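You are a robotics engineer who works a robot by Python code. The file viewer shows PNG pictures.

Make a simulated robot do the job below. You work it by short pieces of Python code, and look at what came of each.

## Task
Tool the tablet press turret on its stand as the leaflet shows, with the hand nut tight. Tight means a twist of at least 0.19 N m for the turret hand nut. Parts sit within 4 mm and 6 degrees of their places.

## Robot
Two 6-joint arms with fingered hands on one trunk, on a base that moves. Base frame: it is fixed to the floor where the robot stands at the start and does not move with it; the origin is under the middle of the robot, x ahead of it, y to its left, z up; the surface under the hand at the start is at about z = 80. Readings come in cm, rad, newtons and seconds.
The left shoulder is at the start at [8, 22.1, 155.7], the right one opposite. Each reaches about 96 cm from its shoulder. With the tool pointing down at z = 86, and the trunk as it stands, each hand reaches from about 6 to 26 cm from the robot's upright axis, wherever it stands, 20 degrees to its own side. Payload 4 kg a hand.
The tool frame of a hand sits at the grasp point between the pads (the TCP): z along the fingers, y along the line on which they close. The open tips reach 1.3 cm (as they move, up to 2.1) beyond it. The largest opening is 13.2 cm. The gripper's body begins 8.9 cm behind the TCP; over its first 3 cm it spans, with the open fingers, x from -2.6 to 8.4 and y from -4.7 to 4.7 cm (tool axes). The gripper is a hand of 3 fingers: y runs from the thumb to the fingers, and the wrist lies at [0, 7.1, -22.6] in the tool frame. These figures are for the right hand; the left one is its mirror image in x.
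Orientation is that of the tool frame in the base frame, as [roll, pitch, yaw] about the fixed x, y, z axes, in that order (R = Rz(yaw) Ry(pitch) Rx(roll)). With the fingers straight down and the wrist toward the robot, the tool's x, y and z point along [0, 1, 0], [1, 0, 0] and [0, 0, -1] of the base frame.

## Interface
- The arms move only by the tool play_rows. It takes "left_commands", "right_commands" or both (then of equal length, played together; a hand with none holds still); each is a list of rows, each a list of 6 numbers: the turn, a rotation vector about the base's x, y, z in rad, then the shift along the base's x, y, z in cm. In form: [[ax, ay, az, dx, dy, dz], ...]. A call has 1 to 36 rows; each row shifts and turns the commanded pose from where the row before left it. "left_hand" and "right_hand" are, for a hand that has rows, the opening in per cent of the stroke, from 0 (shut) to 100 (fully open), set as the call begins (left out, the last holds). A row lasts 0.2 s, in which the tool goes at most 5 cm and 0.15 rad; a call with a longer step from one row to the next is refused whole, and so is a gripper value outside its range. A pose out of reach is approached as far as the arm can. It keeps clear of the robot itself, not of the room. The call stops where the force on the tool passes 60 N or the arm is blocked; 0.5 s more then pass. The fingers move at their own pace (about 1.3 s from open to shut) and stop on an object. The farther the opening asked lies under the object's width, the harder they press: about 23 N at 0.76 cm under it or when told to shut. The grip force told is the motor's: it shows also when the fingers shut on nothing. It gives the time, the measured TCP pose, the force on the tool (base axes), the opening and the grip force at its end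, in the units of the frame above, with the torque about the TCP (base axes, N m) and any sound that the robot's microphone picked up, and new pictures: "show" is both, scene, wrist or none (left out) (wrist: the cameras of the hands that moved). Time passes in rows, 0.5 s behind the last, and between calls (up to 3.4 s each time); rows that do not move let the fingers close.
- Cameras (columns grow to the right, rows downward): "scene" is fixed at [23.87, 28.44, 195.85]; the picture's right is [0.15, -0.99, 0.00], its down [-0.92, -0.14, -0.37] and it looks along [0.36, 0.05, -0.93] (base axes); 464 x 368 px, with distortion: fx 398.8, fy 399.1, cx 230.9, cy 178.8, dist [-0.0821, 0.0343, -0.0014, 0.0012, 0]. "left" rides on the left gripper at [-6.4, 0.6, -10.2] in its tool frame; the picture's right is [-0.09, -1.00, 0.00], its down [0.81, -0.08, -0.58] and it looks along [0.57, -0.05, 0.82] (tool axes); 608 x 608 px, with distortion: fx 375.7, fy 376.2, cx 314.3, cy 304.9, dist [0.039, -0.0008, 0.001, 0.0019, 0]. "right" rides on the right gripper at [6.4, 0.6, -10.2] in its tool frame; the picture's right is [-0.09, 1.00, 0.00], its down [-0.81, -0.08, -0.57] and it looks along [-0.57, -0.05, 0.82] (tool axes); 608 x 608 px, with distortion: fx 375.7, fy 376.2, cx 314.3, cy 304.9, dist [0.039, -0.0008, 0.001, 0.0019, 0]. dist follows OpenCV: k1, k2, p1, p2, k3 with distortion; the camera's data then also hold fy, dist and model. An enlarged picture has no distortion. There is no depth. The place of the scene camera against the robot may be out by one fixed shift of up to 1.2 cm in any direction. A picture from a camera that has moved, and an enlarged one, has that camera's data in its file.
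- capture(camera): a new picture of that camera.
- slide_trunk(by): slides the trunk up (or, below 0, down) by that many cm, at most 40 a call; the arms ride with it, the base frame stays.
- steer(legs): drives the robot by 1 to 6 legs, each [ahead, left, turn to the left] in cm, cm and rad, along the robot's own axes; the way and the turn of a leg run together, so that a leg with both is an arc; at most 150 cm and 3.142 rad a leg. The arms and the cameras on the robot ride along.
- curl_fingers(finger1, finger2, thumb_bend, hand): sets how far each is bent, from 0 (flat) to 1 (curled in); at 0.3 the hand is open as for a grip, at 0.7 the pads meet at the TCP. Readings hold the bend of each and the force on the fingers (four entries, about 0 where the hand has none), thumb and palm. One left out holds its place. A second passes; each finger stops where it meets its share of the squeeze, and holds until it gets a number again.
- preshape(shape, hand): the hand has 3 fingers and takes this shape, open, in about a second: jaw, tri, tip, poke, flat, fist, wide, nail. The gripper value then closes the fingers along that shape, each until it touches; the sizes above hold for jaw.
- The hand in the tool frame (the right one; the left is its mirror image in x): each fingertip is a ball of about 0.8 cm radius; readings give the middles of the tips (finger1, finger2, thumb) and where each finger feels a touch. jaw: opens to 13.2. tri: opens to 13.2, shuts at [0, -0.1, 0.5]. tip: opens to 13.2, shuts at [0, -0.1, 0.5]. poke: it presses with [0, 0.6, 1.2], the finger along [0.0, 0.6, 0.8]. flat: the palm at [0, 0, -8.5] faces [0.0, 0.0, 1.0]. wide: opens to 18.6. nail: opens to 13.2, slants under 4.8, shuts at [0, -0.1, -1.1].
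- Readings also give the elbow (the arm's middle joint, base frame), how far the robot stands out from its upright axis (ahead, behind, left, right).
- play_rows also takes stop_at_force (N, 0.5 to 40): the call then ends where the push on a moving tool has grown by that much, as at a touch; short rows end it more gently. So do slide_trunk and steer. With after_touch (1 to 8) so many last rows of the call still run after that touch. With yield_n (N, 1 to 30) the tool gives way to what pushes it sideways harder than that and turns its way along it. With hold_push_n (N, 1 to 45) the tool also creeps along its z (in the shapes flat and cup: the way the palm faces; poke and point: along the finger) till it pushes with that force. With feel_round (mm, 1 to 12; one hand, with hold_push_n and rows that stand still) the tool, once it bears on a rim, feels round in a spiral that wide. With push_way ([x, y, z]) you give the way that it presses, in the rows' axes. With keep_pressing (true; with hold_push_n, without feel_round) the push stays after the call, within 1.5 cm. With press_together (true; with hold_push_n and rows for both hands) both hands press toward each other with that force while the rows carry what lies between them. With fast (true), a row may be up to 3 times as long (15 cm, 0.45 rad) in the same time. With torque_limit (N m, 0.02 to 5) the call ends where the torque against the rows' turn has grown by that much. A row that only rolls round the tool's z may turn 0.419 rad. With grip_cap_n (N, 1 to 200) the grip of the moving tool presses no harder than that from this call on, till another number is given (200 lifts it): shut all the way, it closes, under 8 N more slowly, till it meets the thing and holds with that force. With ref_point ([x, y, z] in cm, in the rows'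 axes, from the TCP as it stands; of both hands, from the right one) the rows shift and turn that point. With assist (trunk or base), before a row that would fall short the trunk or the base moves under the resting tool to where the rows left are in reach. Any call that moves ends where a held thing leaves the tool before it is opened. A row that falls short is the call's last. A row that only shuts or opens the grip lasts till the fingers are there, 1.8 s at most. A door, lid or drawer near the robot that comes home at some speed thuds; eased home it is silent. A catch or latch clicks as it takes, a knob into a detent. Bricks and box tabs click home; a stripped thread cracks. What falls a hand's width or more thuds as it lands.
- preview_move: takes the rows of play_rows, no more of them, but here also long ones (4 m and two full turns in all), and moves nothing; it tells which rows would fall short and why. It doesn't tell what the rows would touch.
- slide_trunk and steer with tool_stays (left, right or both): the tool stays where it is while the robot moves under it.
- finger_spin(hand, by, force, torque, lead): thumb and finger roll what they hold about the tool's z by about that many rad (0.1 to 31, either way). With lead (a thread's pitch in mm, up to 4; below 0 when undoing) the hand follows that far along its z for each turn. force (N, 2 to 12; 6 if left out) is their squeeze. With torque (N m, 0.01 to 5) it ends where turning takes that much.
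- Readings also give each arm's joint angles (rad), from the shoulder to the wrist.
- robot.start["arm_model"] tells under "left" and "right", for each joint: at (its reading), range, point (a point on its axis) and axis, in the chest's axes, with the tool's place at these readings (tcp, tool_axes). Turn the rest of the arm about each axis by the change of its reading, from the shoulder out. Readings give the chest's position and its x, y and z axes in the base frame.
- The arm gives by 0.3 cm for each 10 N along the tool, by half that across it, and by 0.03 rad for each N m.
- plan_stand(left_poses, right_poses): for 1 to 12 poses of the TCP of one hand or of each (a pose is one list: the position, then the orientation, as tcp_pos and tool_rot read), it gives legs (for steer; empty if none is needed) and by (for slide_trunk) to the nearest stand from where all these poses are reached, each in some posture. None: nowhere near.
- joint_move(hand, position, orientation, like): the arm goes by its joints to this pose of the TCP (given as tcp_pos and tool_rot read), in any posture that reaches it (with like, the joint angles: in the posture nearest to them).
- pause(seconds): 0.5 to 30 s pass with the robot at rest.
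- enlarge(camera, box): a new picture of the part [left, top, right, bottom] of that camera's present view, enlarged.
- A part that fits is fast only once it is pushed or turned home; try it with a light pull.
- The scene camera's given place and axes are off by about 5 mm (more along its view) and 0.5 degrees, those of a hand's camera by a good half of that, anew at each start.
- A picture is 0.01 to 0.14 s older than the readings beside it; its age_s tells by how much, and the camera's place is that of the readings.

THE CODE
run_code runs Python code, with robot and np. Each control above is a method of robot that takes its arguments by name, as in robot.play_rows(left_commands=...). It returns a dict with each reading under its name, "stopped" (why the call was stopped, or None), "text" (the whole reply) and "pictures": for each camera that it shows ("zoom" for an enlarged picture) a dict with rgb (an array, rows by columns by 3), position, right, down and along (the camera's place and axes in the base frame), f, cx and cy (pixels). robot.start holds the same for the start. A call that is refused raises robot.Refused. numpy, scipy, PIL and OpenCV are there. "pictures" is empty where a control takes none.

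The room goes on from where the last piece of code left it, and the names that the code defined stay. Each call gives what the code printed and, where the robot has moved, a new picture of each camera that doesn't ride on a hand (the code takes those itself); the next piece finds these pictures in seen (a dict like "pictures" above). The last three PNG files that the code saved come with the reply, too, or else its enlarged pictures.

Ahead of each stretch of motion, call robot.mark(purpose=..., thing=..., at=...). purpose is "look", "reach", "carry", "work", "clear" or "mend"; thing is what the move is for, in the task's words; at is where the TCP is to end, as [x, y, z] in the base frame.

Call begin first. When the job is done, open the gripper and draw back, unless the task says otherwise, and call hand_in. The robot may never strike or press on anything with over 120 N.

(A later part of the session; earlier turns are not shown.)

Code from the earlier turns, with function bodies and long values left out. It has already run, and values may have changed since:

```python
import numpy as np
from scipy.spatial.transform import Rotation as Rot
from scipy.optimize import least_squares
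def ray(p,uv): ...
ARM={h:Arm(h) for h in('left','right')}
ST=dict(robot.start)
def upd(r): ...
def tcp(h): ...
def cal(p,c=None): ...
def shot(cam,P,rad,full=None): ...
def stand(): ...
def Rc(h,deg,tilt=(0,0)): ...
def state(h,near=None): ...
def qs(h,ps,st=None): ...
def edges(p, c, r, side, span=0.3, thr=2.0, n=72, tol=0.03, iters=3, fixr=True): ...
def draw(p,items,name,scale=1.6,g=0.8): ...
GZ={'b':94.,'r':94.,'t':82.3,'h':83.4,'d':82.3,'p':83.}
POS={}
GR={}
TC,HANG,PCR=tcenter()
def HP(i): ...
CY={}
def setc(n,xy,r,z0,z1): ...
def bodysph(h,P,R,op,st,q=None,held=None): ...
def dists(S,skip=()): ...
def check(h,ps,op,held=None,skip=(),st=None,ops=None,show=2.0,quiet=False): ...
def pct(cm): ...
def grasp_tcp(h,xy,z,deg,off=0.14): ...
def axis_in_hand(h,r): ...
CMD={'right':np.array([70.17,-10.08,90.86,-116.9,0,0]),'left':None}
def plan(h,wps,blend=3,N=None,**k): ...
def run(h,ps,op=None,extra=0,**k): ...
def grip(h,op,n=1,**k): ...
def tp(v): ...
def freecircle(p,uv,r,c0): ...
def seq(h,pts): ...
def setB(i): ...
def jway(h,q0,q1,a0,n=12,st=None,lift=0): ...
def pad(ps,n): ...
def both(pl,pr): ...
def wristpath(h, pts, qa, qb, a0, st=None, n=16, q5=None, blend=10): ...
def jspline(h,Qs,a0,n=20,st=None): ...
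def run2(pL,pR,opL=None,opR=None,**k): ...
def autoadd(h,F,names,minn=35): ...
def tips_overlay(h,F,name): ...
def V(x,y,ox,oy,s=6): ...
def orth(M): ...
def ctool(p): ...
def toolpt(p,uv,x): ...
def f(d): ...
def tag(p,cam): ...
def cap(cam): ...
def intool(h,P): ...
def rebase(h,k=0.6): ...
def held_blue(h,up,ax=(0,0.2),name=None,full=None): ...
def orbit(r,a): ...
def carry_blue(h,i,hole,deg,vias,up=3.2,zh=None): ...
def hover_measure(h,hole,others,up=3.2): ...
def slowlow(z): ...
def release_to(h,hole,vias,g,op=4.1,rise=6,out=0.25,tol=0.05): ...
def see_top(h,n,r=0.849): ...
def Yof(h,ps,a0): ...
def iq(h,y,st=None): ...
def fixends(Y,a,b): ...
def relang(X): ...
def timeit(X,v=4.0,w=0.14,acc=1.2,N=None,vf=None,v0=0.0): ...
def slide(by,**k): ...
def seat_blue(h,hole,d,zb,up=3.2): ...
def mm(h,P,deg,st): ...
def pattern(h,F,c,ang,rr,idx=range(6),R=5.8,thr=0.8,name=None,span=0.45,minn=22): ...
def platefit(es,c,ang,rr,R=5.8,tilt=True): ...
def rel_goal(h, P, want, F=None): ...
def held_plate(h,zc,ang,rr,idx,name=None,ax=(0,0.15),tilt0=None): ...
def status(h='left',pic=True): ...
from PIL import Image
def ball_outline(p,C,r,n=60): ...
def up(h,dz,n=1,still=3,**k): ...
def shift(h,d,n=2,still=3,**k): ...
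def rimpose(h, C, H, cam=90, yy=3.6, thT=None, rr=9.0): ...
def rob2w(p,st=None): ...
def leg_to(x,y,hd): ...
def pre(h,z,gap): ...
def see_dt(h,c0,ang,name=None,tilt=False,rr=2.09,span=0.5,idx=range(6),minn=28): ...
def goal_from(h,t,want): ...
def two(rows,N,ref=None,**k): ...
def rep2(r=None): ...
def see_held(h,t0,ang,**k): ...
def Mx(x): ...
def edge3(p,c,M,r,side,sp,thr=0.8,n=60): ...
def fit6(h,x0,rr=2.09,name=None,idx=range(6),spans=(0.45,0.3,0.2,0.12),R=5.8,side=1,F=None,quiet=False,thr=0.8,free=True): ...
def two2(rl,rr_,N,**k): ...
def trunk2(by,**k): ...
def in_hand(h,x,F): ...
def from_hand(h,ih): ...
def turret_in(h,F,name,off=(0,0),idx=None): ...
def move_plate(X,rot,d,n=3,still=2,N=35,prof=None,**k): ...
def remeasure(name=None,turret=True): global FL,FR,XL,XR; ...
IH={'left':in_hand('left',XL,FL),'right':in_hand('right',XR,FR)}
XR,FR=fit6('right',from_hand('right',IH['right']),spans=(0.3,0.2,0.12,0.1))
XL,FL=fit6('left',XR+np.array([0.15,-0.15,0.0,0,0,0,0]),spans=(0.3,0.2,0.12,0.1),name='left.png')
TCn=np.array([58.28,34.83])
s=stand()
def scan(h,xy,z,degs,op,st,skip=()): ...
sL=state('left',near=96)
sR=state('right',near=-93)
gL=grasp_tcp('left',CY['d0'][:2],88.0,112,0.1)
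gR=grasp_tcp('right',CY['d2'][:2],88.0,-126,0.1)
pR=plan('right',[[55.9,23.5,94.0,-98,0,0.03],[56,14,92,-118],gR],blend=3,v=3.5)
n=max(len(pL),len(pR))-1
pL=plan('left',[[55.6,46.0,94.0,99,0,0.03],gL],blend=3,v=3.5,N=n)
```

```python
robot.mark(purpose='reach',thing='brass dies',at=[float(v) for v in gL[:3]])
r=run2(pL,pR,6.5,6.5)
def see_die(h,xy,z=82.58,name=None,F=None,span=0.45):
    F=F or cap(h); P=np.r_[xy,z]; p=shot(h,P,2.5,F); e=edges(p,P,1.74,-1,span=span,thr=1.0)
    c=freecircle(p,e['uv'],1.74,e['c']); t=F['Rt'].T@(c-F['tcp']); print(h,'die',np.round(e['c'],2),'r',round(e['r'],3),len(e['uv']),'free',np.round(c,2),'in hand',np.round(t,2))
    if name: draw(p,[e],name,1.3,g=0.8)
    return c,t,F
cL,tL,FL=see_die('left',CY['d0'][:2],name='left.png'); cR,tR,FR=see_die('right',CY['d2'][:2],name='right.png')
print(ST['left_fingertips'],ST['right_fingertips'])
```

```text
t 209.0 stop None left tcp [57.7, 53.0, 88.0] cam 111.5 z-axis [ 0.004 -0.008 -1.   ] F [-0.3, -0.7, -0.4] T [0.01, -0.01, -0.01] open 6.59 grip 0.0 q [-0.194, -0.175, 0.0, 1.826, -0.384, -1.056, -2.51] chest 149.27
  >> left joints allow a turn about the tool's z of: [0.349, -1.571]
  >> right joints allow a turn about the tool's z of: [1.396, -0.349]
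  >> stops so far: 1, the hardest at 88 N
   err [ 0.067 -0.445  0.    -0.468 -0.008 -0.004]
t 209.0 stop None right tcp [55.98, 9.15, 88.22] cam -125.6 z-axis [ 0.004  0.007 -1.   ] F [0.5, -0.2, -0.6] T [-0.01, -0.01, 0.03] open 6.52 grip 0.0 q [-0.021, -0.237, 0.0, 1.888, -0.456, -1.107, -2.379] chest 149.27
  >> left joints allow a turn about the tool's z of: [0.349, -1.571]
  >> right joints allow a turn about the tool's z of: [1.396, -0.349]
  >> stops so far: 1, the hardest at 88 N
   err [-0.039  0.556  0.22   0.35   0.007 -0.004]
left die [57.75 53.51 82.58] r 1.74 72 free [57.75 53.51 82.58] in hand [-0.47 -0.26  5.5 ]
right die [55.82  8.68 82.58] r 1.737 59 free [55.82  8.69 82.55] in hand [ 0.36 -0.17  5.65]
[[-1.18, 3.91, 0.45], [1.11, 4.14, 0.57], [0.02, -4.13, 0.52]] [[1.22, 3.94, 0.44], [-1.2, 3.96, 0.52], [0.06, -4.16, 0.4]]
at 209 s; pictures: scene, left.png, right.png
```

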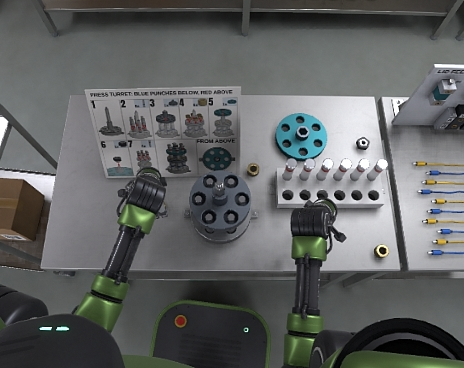

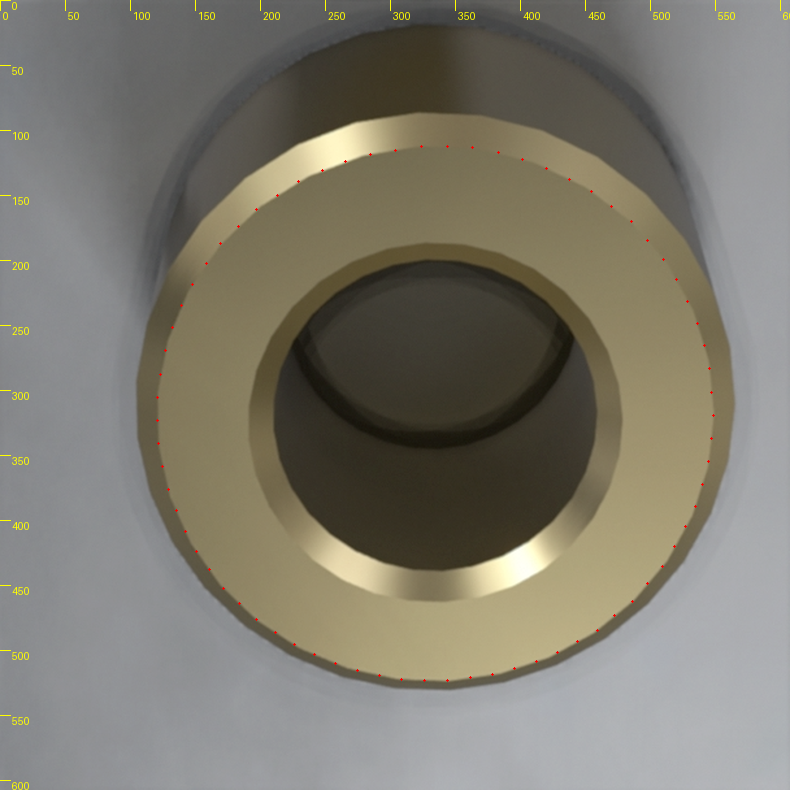

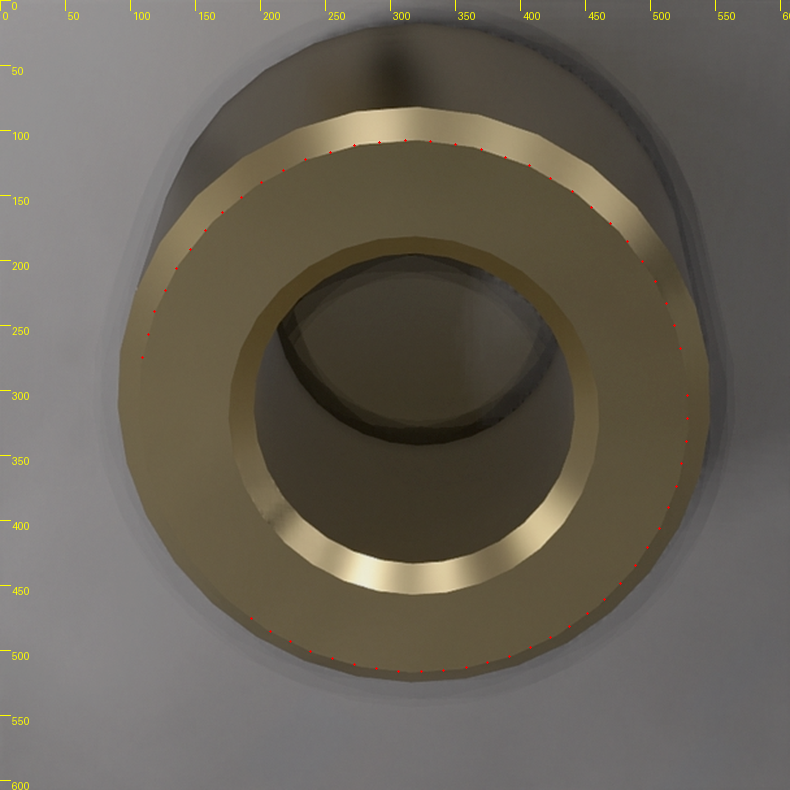

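```python
def sync(h): CMD[h]=state(h,near=CMD[h][3])
def goal_at(h,c,F,want,deg=None):
    deg=round(CMD[h][3],1) if deg is None else deg
    return np.r_[CMD[h][:3]+(np.array(c)-F['tcp'])-Rc(h,deg)@np.array(want,float),deg,0,0]
sync('left'); sync('right')
yL=goal_at('left',cL,FL,[0,0.1,-0.2]); yR=goal_at('right',cR,FR,[0,0.1,-0.2]); print(yL,yR)
pL=plan('left',[[*yL[:2],85.0,yL[3]],yL],blend=1.5,v=2.2,acc=0.9); pR=plan('right',[[*yR[:2],85.0,yR[3]],yR],blend=1.5,v=2.2,acc=0.9,N=len(pL)-1); pL,pR=both(pL,pR)
robot.mark(purpose='reach',thing='brass dies',at=[float(v) for v in yL[:3]])
r=run2(pL,pR,4.7,4.7)
cL,tL,FL=see_die('left',cL[:2]); cR,tR,FR=see_die('right',cR[:2])
print(ST['left_fingertips'],ST['right_fingertips'])
```

```text
[ 57.886  53.517  82.296 111.5     0.      0.   ] [  56.021    8.745   82.366 -125.6      0.       0.   ]
t 210.5 stop None left tcp [57.86, 53.5, 82.41] cam 111.6 z-axis [ 0.001  0.002 -1.   ] F [1.2, 0.1, -0.6] T [0.01, 0.03, 0.01] open 4.72 grip 0.0 q [-0.183, -0.15, 0.0, 1.637, -0.429, -0.904, -2.443] chest 149.27
  >> left joints allow a turn about the tool's z of: [0.349, -1.92]
  >> right joints allow a turn about the tool's z of: [1.745, -0.349]
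  >> stops so far: 1, the hardest at 88 N
   err [-0.026 -0.017  0.114  0.089  0.002 -0.001]
t 210.5 stop None right tcp [56.19, 8.76, 82.36] cam -125.9 z-axis [-0.002 -0.005 -1.   ] F [-0.9, 0.4, 0.4] T [-0.02, 0.01, -0.02] open 4.75 grip 0.0 q [-0.016, -0.209, 0.0, 1.693, -0.511, -0.965, -2.29] chest 149.27
  >> left joints allow a turn about the tool's z of: [0.349, -1.92]
  >> right joints allow a turn about the tool's z of: [1.745, -0.349]
  >> stops so far: 1, the hardest at 88 N
   err [ 0.169  0.015 -0.006 -0.279 -0.005  0.002]
left die [57.87 53.34 82.58] r 1.75 70 free [57.86 53.37 82.64] in hand [-0.05  0.12 -0.17]
right die [55.92  8.66 82.58] r 1.726 63 free [55.95  8.7  82.5 ] in hand [ 0.09  0.22 -0.2 ]
[[-1.2, 3.2, 0.53], [1.25, 3.07, 0.51], [0.01, -3.24, 0.38]] [[1.16, 3.26, 0.61], [-1.19, 3.16, 0.52], [0.0, -3.27, 0.34]]
at 211 s; pictures: scene, 818_zoom.png, 820_zoom.png
```

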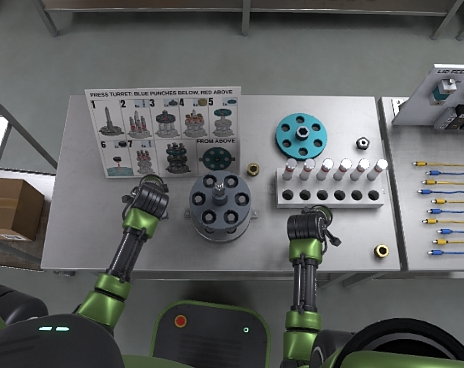

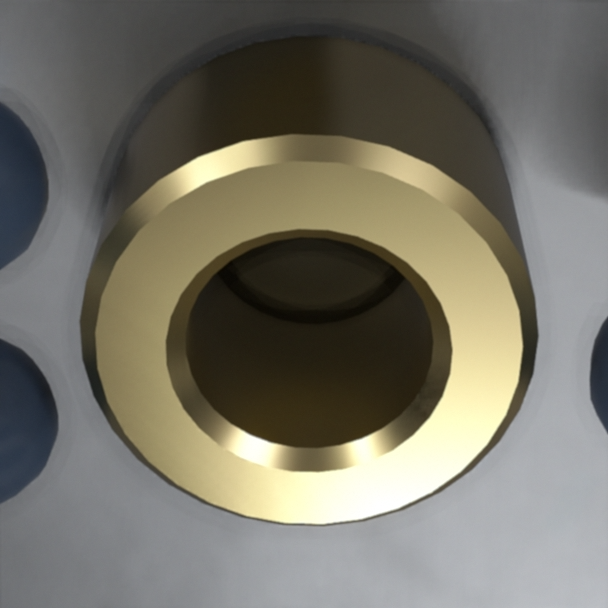

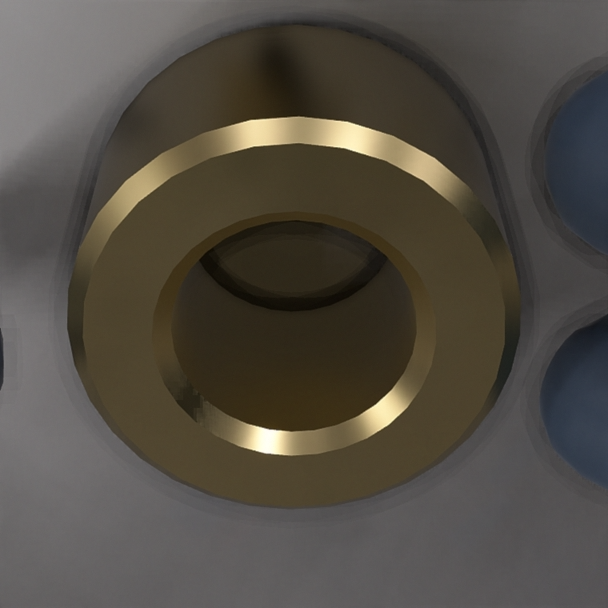

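```python
r=upd(robot.play_rows(left_commands=[[0.]*6],right_commands=[[0.]*6],left_hand=pct(2.5),right_hand=pct(2.5),grip_cap_n=10))
for h in('left','right'): print(h,ST[h+'_opening'],ST[h+'_grip_force'],ST[h+'_finger forces'],ST[h+'_fingertips'],r.get(h+'_touch'),np.round(axis_in_hand(h,1.9),2))
TC=np.array([58.27,34.84]); print(TC)
DIE=np.array([[1.1*np.cos(a),0.1+1.1*np.sin(a),z,0.8] for a in np.arange(0,6.28,0.785) for z in(0.6,1.3)])
setc('d0',[0,0],0.1,0,1); setc('d2',[0,0],0.1,0,1)
gR=grasp_tcp('right',HP(3),97.9,-104,0.1); c=CMD['right']
pR=plan('right',[[c[0],c[1]+0.3,87,c[3]],[57.0,15.5,97.0,-115],[58.4,24.5,98.6,-106],gR],blend=4,v=4)
cl=CMD['left']; pL=plan('left',[[cl[0],cl[1],88,cl[3]],[57.6,52.0,96.5,108]],blend=4,N=len(pR)-1)
check('right',pR,3.4,held=DIE,ops=pL,skip=('bench',)); check('left',pL,3.4,held=DIE,ops=pR,skip=('bench',))
```

```text
left 3.28 10.2 [4.7, 3.4, 0.1, 0.0, 8.1, 0.1] [[-1.24, 2.42, 0.47], [1.19, 2.31, 0.5], [0.04, -2.32, 0.3]] [[-0.94, 1.93, 0.53], [0.74, 1.8, 0.57], [0.07, -1.69, 0.29]] [-0.12  0.18  2.5 ]
right 3.18 7.2 [3.0, 3.0, 0.0, 0.0, 6.3, 0.0] [[1.25, 2.44, 0.44], [-1.17, 2.29, 0.57], [0.02, -2.25, 0.26]] [[0.8, 1.86, 0.49], [-0.85, 1.85, 0.54], [0.06, -1.69, 0.39]] [0.17 0.22 2.47]
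[58.27 34.84]
right rows 11 joint margin 0.47 at 6.0 elbow min 1.71 max joint step 0.1 near: {'dt': (0.95, 11.0), 'dthub': (1.23, 11.0), 'hex': (1.86, 11.0)}
left rows 11 joint margin 0.37 at 11.0 elbow min 1.65 max joint step 0.07 near: {}
at 212 s; pictures: scene
```

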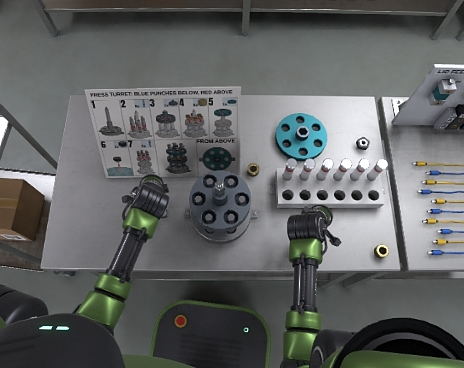

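```python
robot.mark(purpose='carry',thing='brass die',at=[float(v) for v in gR[:3]])
r=run2(pL,pR)
def fit_die(h,F,t0=(0,0.12,-0.2),name=None,c0=None):
    c=F['tcp']+F['Rt']@np.array(t0) if c0 is None else np.array(c0,float); p=shot(h,c,2.4,F); x=np.r_[c,0,0]; o=np.array(cal(p)['position'])
    for sp in(0.3,0.16,0.1):
        M=Rot.from_rotvec([x[3],x[4],0]).as_matrix(); data=[]
        for rr,side in((1.74,-1),(1.165,1)):
            uv=edge3(p,x[:3],M,rr,side,min(sp,0.25),1.0,72)
            if len(uv)>8: data.append((rr,ray(cal(p),uv),uv))
        def f(x,sep=False):
            M=Rot.from_rotvec([x[3],x[4],0]).as_matrix(); out=[]
            for rr,d,uv in data:
                oo=M.T@(o-x[:3]); dd=d@M; P=oo[:2]-dd[:,:2]*(oo[2]/dd[:,2])[:,None]; e=np.linalg.norm(P,axis=1); out.append(e-(rr if rr>1.5 else np.median(e)))
            return out if sep else np.r_[np.concatenate(out),x[3:5]*0.05]
        x=least_squares(f,x,loss='cauchy',f_scale=0.015).x
    out=f(x,True); t=F['Rt'].T@(x[:3]-F['tcp']); print(h,'die top',np.round(x[:3],2),'tilt',np.round(x[3:],3),'inl',[int((np.abs(e)<0.025).sum()) for e in out],'in hand',np.round(t,2))
    if name: draw(p,[d[2][np.abs(e)<0.025] for d,e in zip(data,out)],name,1.2,g=0.8)
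    return x
def pockets(h,F,idx,name=None,z=94.85):
    x,_=fit6(h,np.r_[TC,z,-21.5,0,0],idx=idx,F=F,name=name,spans=(0.3,0.2,0.12,0.1),free=False); return x
def pk(x,i): return x[:3]+Mx(x)@(5.8*np.array([np.cos(np.radians(120-60*i)),np.sin(np.radians(120-60*i)),0]))
FR=cap('right'); xd=fit_die('right',FR,name='d.png'); xp=pockets('right',FR,[4,5,0],name='right.png'); print('pocket',np.round(pk(xp,3),2),'delta',np.round(pk(xp,3)-xd[:3],2))
```

```text
t 214.8 stop None left tcp [57.44, 52.09, 96.47] cam 108.3 z-axis [-0.002  0.001 -1.   ] F [0.2, -0.3, -0.5] T [0.02, 0.01, 0.02] open 3.2 grip 9.4 q [-0.223, -0.155, 0.0, 2.054, -0.339, -1.285, -2.635] chest 149.23
  >> left joints allow a turn about the tool's z of: [0.175, -1.222]
  >> right joints allow a turn about the tool's z of: [0.873, -0.524]
  >> stops so far: 1, the hardest at 88 N
   err [-0.16   0.09  -0.03   0.323  0.001  0.002]
t 214.8 stop None right tcp [59.43, 29.08, 97.72] cam -104.1 z-axis [-0.004 -0.004 -1.   ] F [0.1, 0.4, -1.2] T [0.04, -0.01, 0.01] open 3.04 grip 9.7 q [-0.518, -0.002, 0.0, 1.939, -0.482, -1.426, -2.409] chest 149.23
  >> left joints allow a turn about the tool's z of: [0.175, -1.222]
  >> right joints allow a turn about the tool's z of: [0.873, -0.524]
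  >> stops so far: 1, the hardest at 88 N
   err [ 0.201 -0.    -0.18  -0.107 -0.004  0.004]
right die top [59.06 28.97 97.84] tilt [ 0.02  -0.021] inl [65, 72] in hand [ 0.04  0.17 -0.16]
right centre [58.12 34.8  94.83] ang -21.69 tilt [-0.  0.] r 2.101 inl [30, 27, 37] | in hand [-5.4   2.5   2.83] [0.006 0.003]
pocket [58.96 29.06 94.83] delta [-0.1   0.09 -3.01]
at 215 s; pictures: scene, d.png, right.png
```

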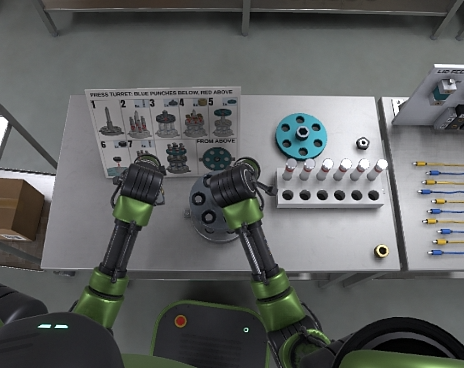

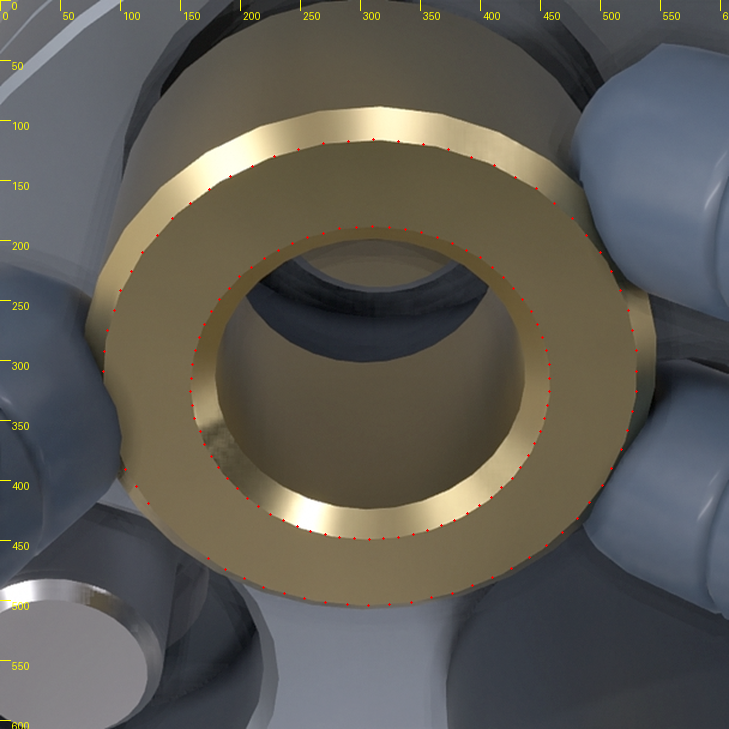

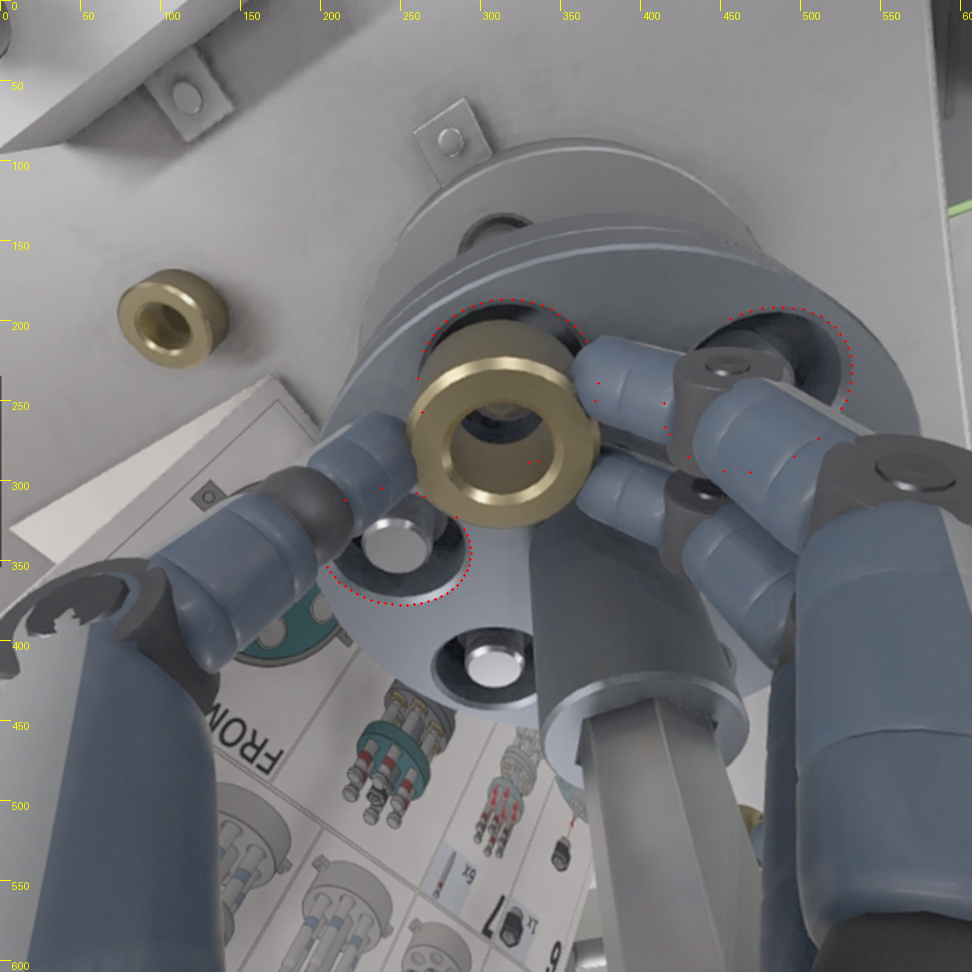

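```python
def insert_die(h,xd,target,depth=0.65,k=0.9):
    c=CMD[h].copy(); d=np.array(target)-xd[:3]; dz=(xd[2]-2.3-target[2])+depth; tl=c[4:6]-k*xd[3:5]
    first=max(0.1,dz-depth-0.3); z=np.r_[first*0.4,first,np.linspace(first,dz,4)[1:]]; fr=[0.6,1,1,1,1]
    pts=[[c[0]+d[0]*f,c[1]+d[1]*f,c[2]-zz,c[3],*(c[4:6]+(tl-c[4:6])*f)] for f,zz in zip(fr,z)]
    z0=tcp(h)[2]; r=run(h,seq(h,pts),stop_at_force=4); print('   went',round(z0-tcp(h)[2],2),'of',round(dz,2)); return r
robot.mark(purpose='carry',thing='brass die',at=[59.1,29.2,96.4])
r=insert_die('right',xd,pk(xp,3))
FR=cap('right'); xd=fit_die('right',FR,name='d.png')
if not r['stopped']:
    robot.mark(purpose='clear',thing='brass die',at=[59.1,29.2,96.4])
    r=grip('right',4.3); FR=cap('right'); xd=fit_die('right',FR,c0=np.r_[xd[:2],95.5],name='d2.png'); Image.fromarray(FR['rgb']).save('r.png')
```

```text
t 216.4 stop None right tcp [59.42, 29.11, 96.56] cam -103.9 z-axis [-0.015 -0.018 -1.   ] F [-0.6, 0.5, -1.5] T [0.03, 0.01, -0.02] open 3.05 grip 9.9 q [-0.522, -0.002, 0.0, 1.901, -0.49, -1.408, -2.398] chest 149.22
  >> right joints allow a turn about the tool's z of: [1.047, -0.524]
  >> stops so far: 1, the hardest at 88 N
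   err [ 0.294 -0.063  0.024  0.059 -0.    -0.003]
   went 1.16 of 1.36
right die top [59.12 29.13 96.64] tilt [ 0.014 -0.016] inl [68, 72] in hand [ 0.04  0.2  -0.16]
t 217.6 stop None right tcp [59.44, 29.13, 96.6] cam -104.0 z-axis [-0.015 -0.018 -1.   ] F [0.3, 0.3, 0.3] T [-0.01, 0.02, 0.03] open 4.3 grip 0.1 q [-0.522, 0.0, 0.0, 1.901, -0.49, -1.408, -2.396] chest 149.23
  >> right joints allow a turn about the tool's z of: [1.047, -0.524]
  >> stops so far: 1, the hardest at 88 N
   tips [[1.2, 3.08, 0.49], [-1.16, 2.89, 0.59], [0.0, -3.0, 0.41]] ff [0.0, 0.0, 0.1, 0.0, 0.1, 0.0] meanF [-0.16, 0.1, -0.33]
right die top [59.11 29.19 95.77] tilt [-0.002 -0.   ] inl [72, 61] in hand [-0.01  0.23  0.75]
at 218 s; pictures: scene, d.png, d2.png, r.png
```

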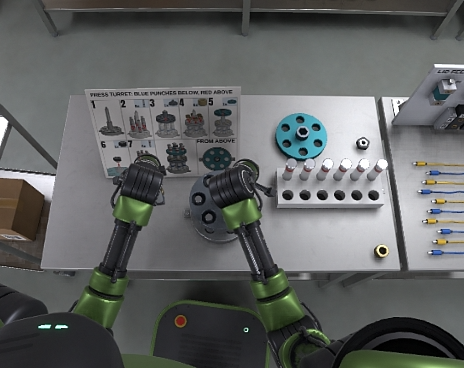

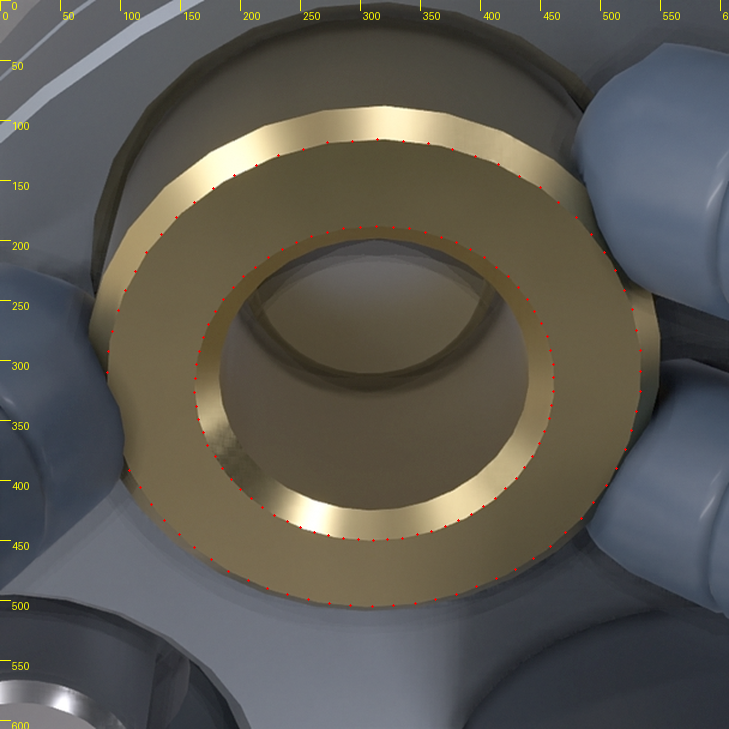

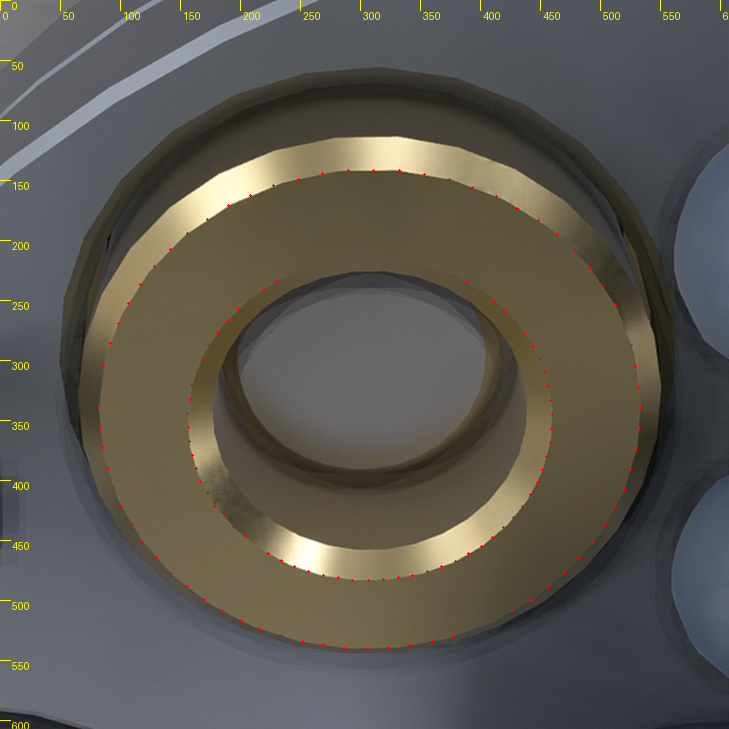

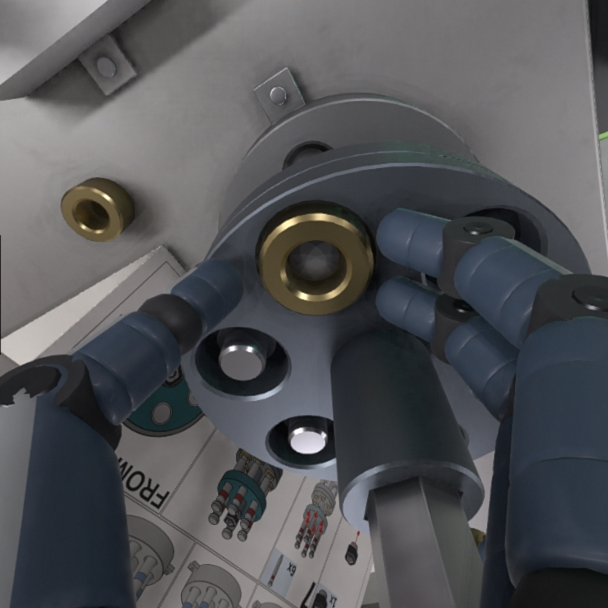

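```python
xp=pockets('right',FR,[0,1]); print('stands out',round(xd[2]-xp[2],2))
setc('D3',HP(3),1.9,94,95.55)
c=CMD['right']; gR=grasp_tcp('right',CY['d3'][:2],88.0,-152,0.1)
pR=plan('right',[[c[0],c[1]-0.2,98.4,c[3],*c[4:6]],[58.5,20,98.4,-112],[55,-4,93,-143],gR],blend=2.5,v=4.6)
gL=grasp_tcp('left',HP(5),97.9,122,0.15)
pL=plan('left',[[55.5,47,98.2,112],[52.3,40.5,98.3,120],gL],blend=3,N=len(pR)-1,v=3)
check('right',pR,4.6,ops=pL); check('left',pL,3.2,held=DIE,ops=pR)
```

```text
right centre [58.26 34.94 94.94] ang -21.57 tilt [ 0. -0.] r 2.09 inl [49, 45] | in hand [-5.39  2.44  1.48] [0.02 0.01]
stands out 0.82
right rows 14 joint margin 0.44 at 14.0 elbow min 1.74 max joint step 0.13 near: {'dt': (0.37, 0.0), 'D3': (0.45, 0.0), 'dthub': (1.28, 0.0), 'stud': (1.46, 0.0), 'hex': (1.63, 0.0)}
left rows 14 joint margin 0.33 at 14.0 elbow min 1.99 max joint step 0.07 near: {'dt': (0.95, 14.0), 'dthub': (1.69, 14.0)}
at 218 s; pictures: 838_zoom.png, 839_zoom.png
```

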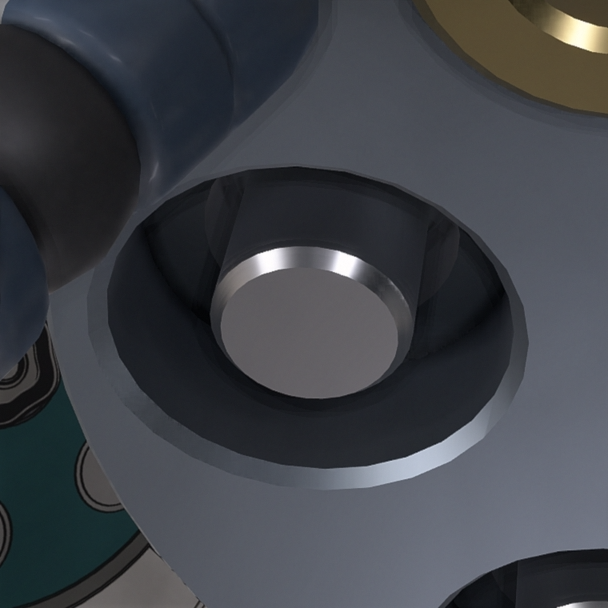

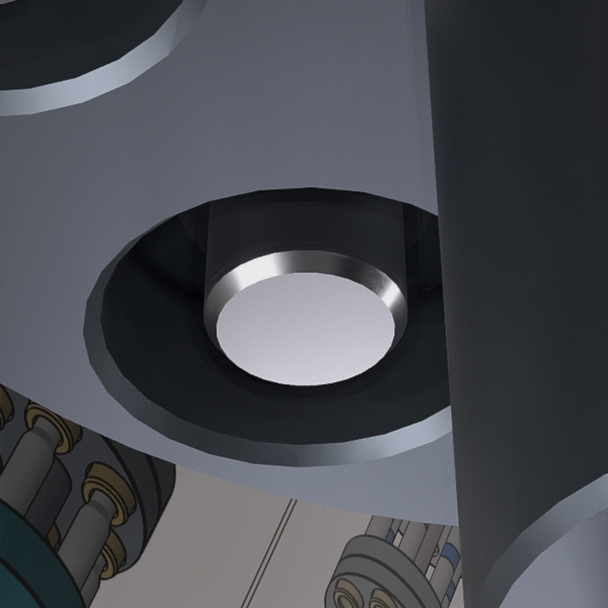

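```python
robot.mark(purpose='carry',thing='brass die',at=[float(v) for v in gL[:3]])
r=run2(pL,pR,None,5.4)
FL=cap('left'); xd=fit_die('left',FL,t0=(-0.1,0.18,-0.17),name='d.png'); xp=pockets('left',FL,[2,3,4,1],name='left.png'); print('pocket',np.round(pk(xp,5),2),'delta',np.round(pk(xp,5)-xd[:3],2))
cR,tR,FR=see_die('right',CY['d3'][:2])
```

```text
t 221.7 stop None left tcp [52.78, 37.0, 97.92] cam 122.3 z-axis [-0.002  0.002 -1.   ] F [1.0, -0.5, -1.5] T [-0.02, 0.01, -0.03] open 3.14 grip 9.7 q [-0.721, -0.045, 0.0, 1.99, -0.663, -1.667, -2.046] chest 149.28
  >> left joints allow a turn about the tool's z of: [0.873, -0.524]
  >> right joints allow a turn about the tool's z of: [1.571, -0.349]
  >> stops so far: 1, the hardest at 88 N
   err [-0.219 -0.041  0.02   0.303  0.002  0.002]
t 221.7 stop None right tcp [54.22, -13.53, 87.95] cam -152.3 z-axis [-0.001 -0.001 -1.   ] F [0.5, -0.2, -0.1] T [-0.02, -0.01, 0.02] open 5.42 grip 0.0 q [0.592, -0.073, 0.0, 1.726, -0.379, -1.054, -2.532] chest 149.28
  >> left joints allow a turn about the tool's z of: [0.873, -0.524]
  >> right joints allow a turn about the tool's z of: [1.571, -0.349]
  >> stops so far: 1, the hardest at 88 N
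   err [ 0.327  0.085 -0.05  -0.349 -0.001  0.001]
left die top [52.79 37.   98.36] tilt [0.031 0.015] inl [72, 72] in hand [ 0.    0.08 -0.22]
left centre [58.34 34.86 95.04] ang -21.64 tilt [-0.    -0.003] r 2.094 inl [56, 24, 34, 32] | in hand [ 4.79 -3.45  3.1 ] [-0.004 -0.   ]
pocket [52.95 37.   95.02] delta [ 0.17 -0.   -3.34]
right die [ 53.75 -13.46  82.58] r 1.743 70 free [ 53.75 -13.47  82.6 ] in hand [0.15 0.3  5.34]
at 222 s; pictures: scene, d.png, left.png
```

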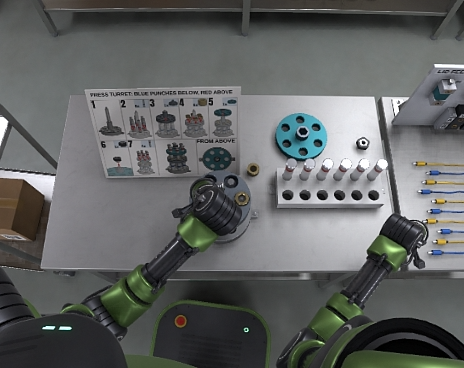

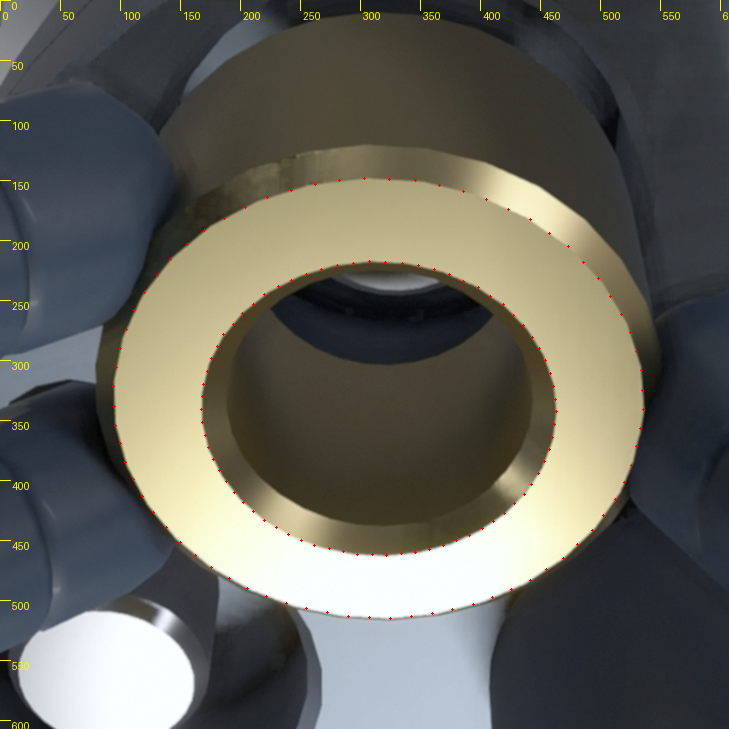

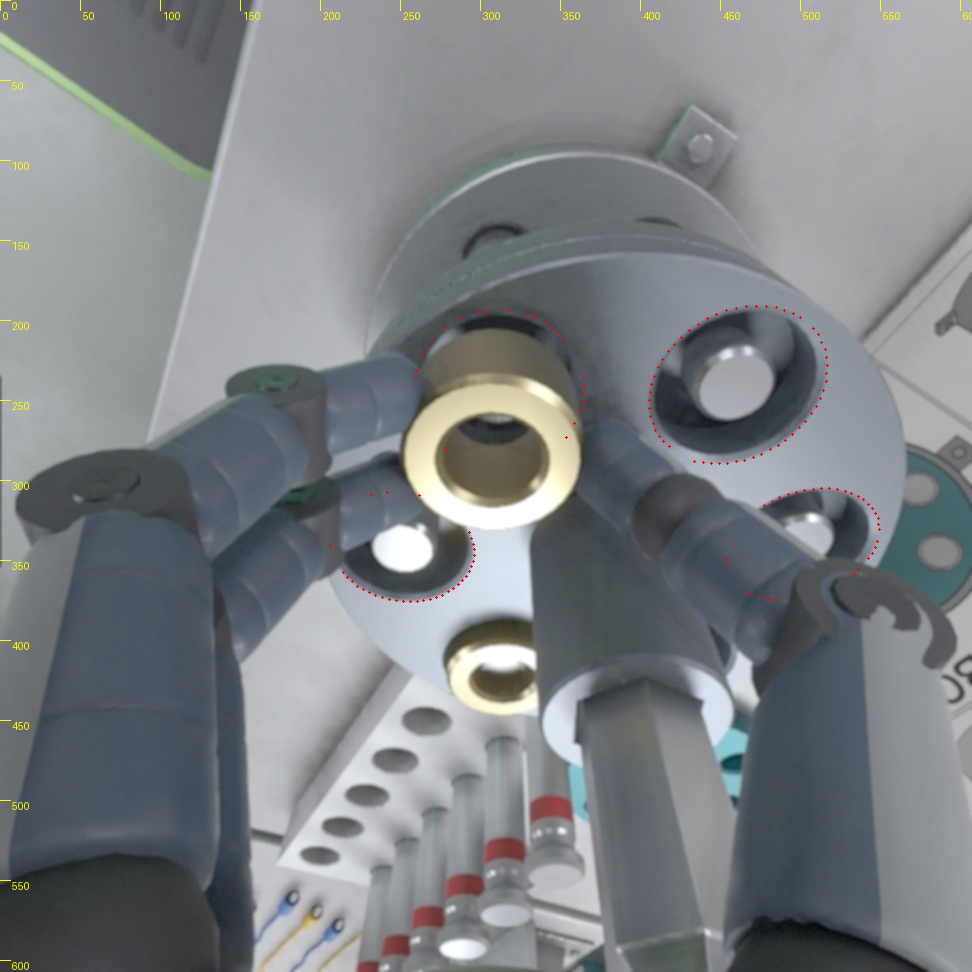

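```python
def ins_path(h,xd,target,depth=0.6,k=0.9,n=5):
    c=CMD[h].copy(); d=np.array(target)-xd[:3]; dz=(xd[2]-2.3-target[2])+depth; tl=c[4:6]-k*xd[3:5]
    first=max(0.1,dz-depth-0.3); z=np.r_[first*0.4,first,np.linspace(first,dz,n-1)[1:]]; fr=[0.6]+[1]*(n-1)
    return seq(h,[[c[0]+d[0]*f,c[1]+d[1]*f,c[2]-zz,c[3],*(c[4:6]+(tl-c[4:6])*f)] for f,zz in zip(fr,z)])
def down_path(h,y,n=None,v=2.2): return plan(h,[[*y[:2],min(CMD[h][2]-0.5,y[2]+2.7),y[3]],y],blend=1.5,v=v,acc=0.9,N=n)
yR=goal_at('right',cR,FR,[0,0.15,-0.2]); pR=down_path('right',yR); pL=ins_path('left',xd,pk(xp,5),n=len(pR)-1); print(len(pR),np.round(pL.Y,2))
robot.mark(purpose='carry',thing='brass die',at=[float(v) for v in pL.Y[-1][:3]])
r=run2(pL,pR,None,4.7,stop_at_force=4)
FL=cap('left'); xd=fit_die('left',FL,t0=(0,0.08,-0.2)); cR,tR,FR=see_die('right',cR[:2])
```

```text
6 [[ 53.    37.04  97.9  122.     0.     0.  ]
 [ 53.1   37.04  97.6  122.    -0.02  -0.01]
 [ 53.17  37.04  97.16 122.    -0.03  -0.01]
 [ 53.17  37.04  96.86 122.    -0.03  -0.01]
 [ 53.17  37.04  96.56 122.    -0.03  -0.01]
 [ 53.17  37.04  96.26 122.    -0.03  -0.01]]
t 224.5 stop None left tcp [52.94, 37.11, 96.23] cam 122.3 z-axis [ 0.009 -0.023 -1.   ] F [1.1, 0.1, -0.7] T [0.04, -0.02, 0.0] open 3.11 grip 9.8 q [-0.71, -0.068, 0.0, 1.963, -0.646, -1.606, -2.005] chest 149.28
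  >> left joints allow a turn about the tool's z of: [0.873, -0.524]
  >> right joints allow a turn about the tool's z of: [2.094, -0.349]
  >> stops so far: 1, the hardest at 88 N
   err [-0.225  0.071 -0.031  0.3    0.005  0.004]
t 224.5 stop None right tcp [53.89, -13.6, 82.45] cam -152.3 z-axis [ 0.    -0.001 -1.   ] F [0.4, 0.6, -0.3] T [-0.01, 0.0, -0.01] open 4.58 grip 0.0 q [0.597, -0.065, 0.0, 1.557, -0.417, -0.904, -2.463] chest 149.28
  >> left joints allow a turn about the tool's z of: [0.873, -0.524]
  >> right joints allow a turn about the tool's z of: [2.094, -0.349]
  >> stops so far: 1, the hardest at 88 N
   err [ 0.201 -0.044 -0.007 -0.349 -0.001 -0.   ]
left die top [52.89 36.94 96.62] tilt [0.005 0.013] inl [72, 72] in hand [ 0.    0.08 -0.2 ]
right die [ 53.78 -13.5   82.58] r 1.731 72 free [ 53.81 -13.48  82.53] in hand [-0.12  0.16 -0.08]
at 225 s; pictures: scene, 852_zoom.png, 854_zoom.png
```

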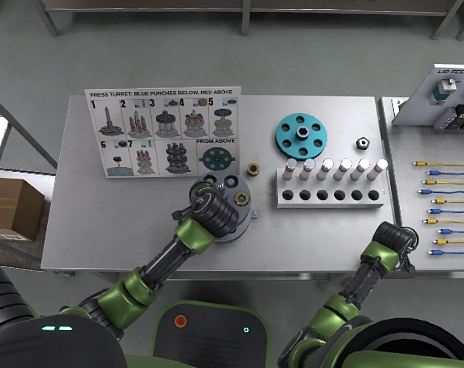

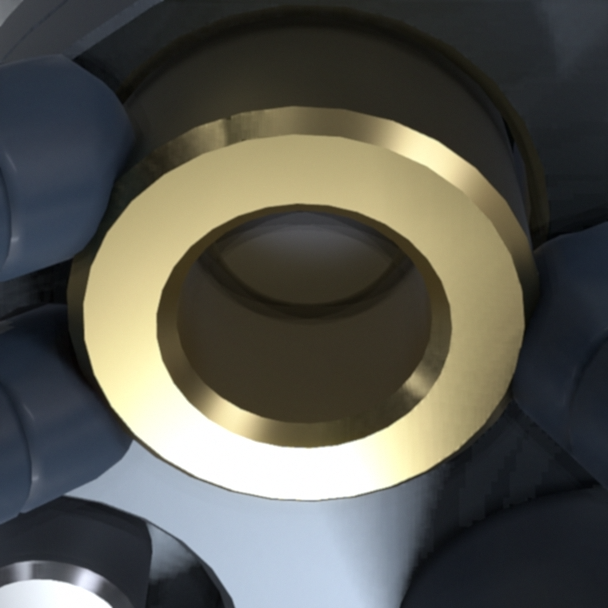

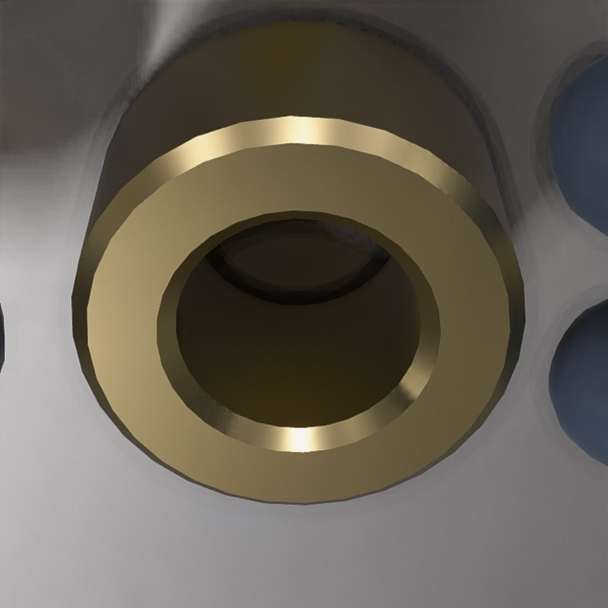

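```python
robot.mark(purpose='clear',thing='brass die',at=[52.9,37.1,96.2])
y=goal_at('right',cR,FR,[-0.02,0.16,-0.17]); 
r=run2(seq('left',[CMD['left']]),seq('right',[y]),4.3,2.5,grip_cap_n=10)
print(ST['right_opening'],ST['right_grip_force'],ST['right_finger forces'],np.round(axis_in_hand('right',1.9),2))
FL=cap('left'); xd=fit_die('left',FL,c0=np.r_[xd[:2],95.7],name='d.png'); xp=pockets('left',FL,[2,4,1]); print('stands out',round(xd[2]-xp[2],2))
FR=cap('right'); xr_=fit_die('right',FR)
```

```text
t 225.3 stop None left tcp [52.95, 37.14, 96.23] cam 122.3 z-axis [ 0.009 -0.023 -1.   ] F [-0.4, -0.1, 0.1] T [0.0, 0.02, -0.03] open 3.64 grip 0.0 q [-0.71, -0.066, 0.0, 1.962, -0.646, -1.606, -2.005] chest 149.28
  >> left joints allow a turn about the tool's z of: [0.873, -0.524]
  >> right joints allow a turn about the tool's z of: [2.094, -0.349]
  >> stops so far: 1, the hardest at 88 N
   err [-0.215  0.101 -0.031  0.3    0.005  0.004]
t 225.3 stop None right tcp [53.83, -13.52, 82.41] cam -152.3 z-axis [-0.001 -0.001 -1.   ] F [0.6, 0.0, 1.0] T [-0.02, 0.02, 0.03] open 3.16 grip 3.8 q [0.592, -0.065, 0.0, 1.553, -0.422, -0.904, -2.456] chest 149.28
  >> left joints allow a turn about the tool's z of: [0.873, -0.524]
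  >> right joints allow a turn about the tool's z of: [2.094, -0.349]
  >> stops so far: 1, the hardest at 88 N
   err [ 0.052 -0.011  0.043 -0.349 -0.001  0.001]
3.16 3.8 [1.0, 0.9, 0.0, 0.0, 1.5, 0.0] [0.13 0.1  2.63]
left die top [52.87 36.95 95.86] tilt [0.003 0.001] inl [70, 71] in hand [-0.01  0.15  0.55]
left centre [58.32 34.83 95.02] ang -21.54 tilt [ 0. -0.] r 2.087 inl [46, 47, 22] | in hand [ 4.68 -3.31  1.5 ] [0.023 0.003]
stands out 0.85
right die top [ 53.68 -13.42  82.56] tilt [-0.     0.002] inl [72, 71] in hand [ 0.01  0.03 -0.21]
at 225 s; pictures: scene, d.png
```

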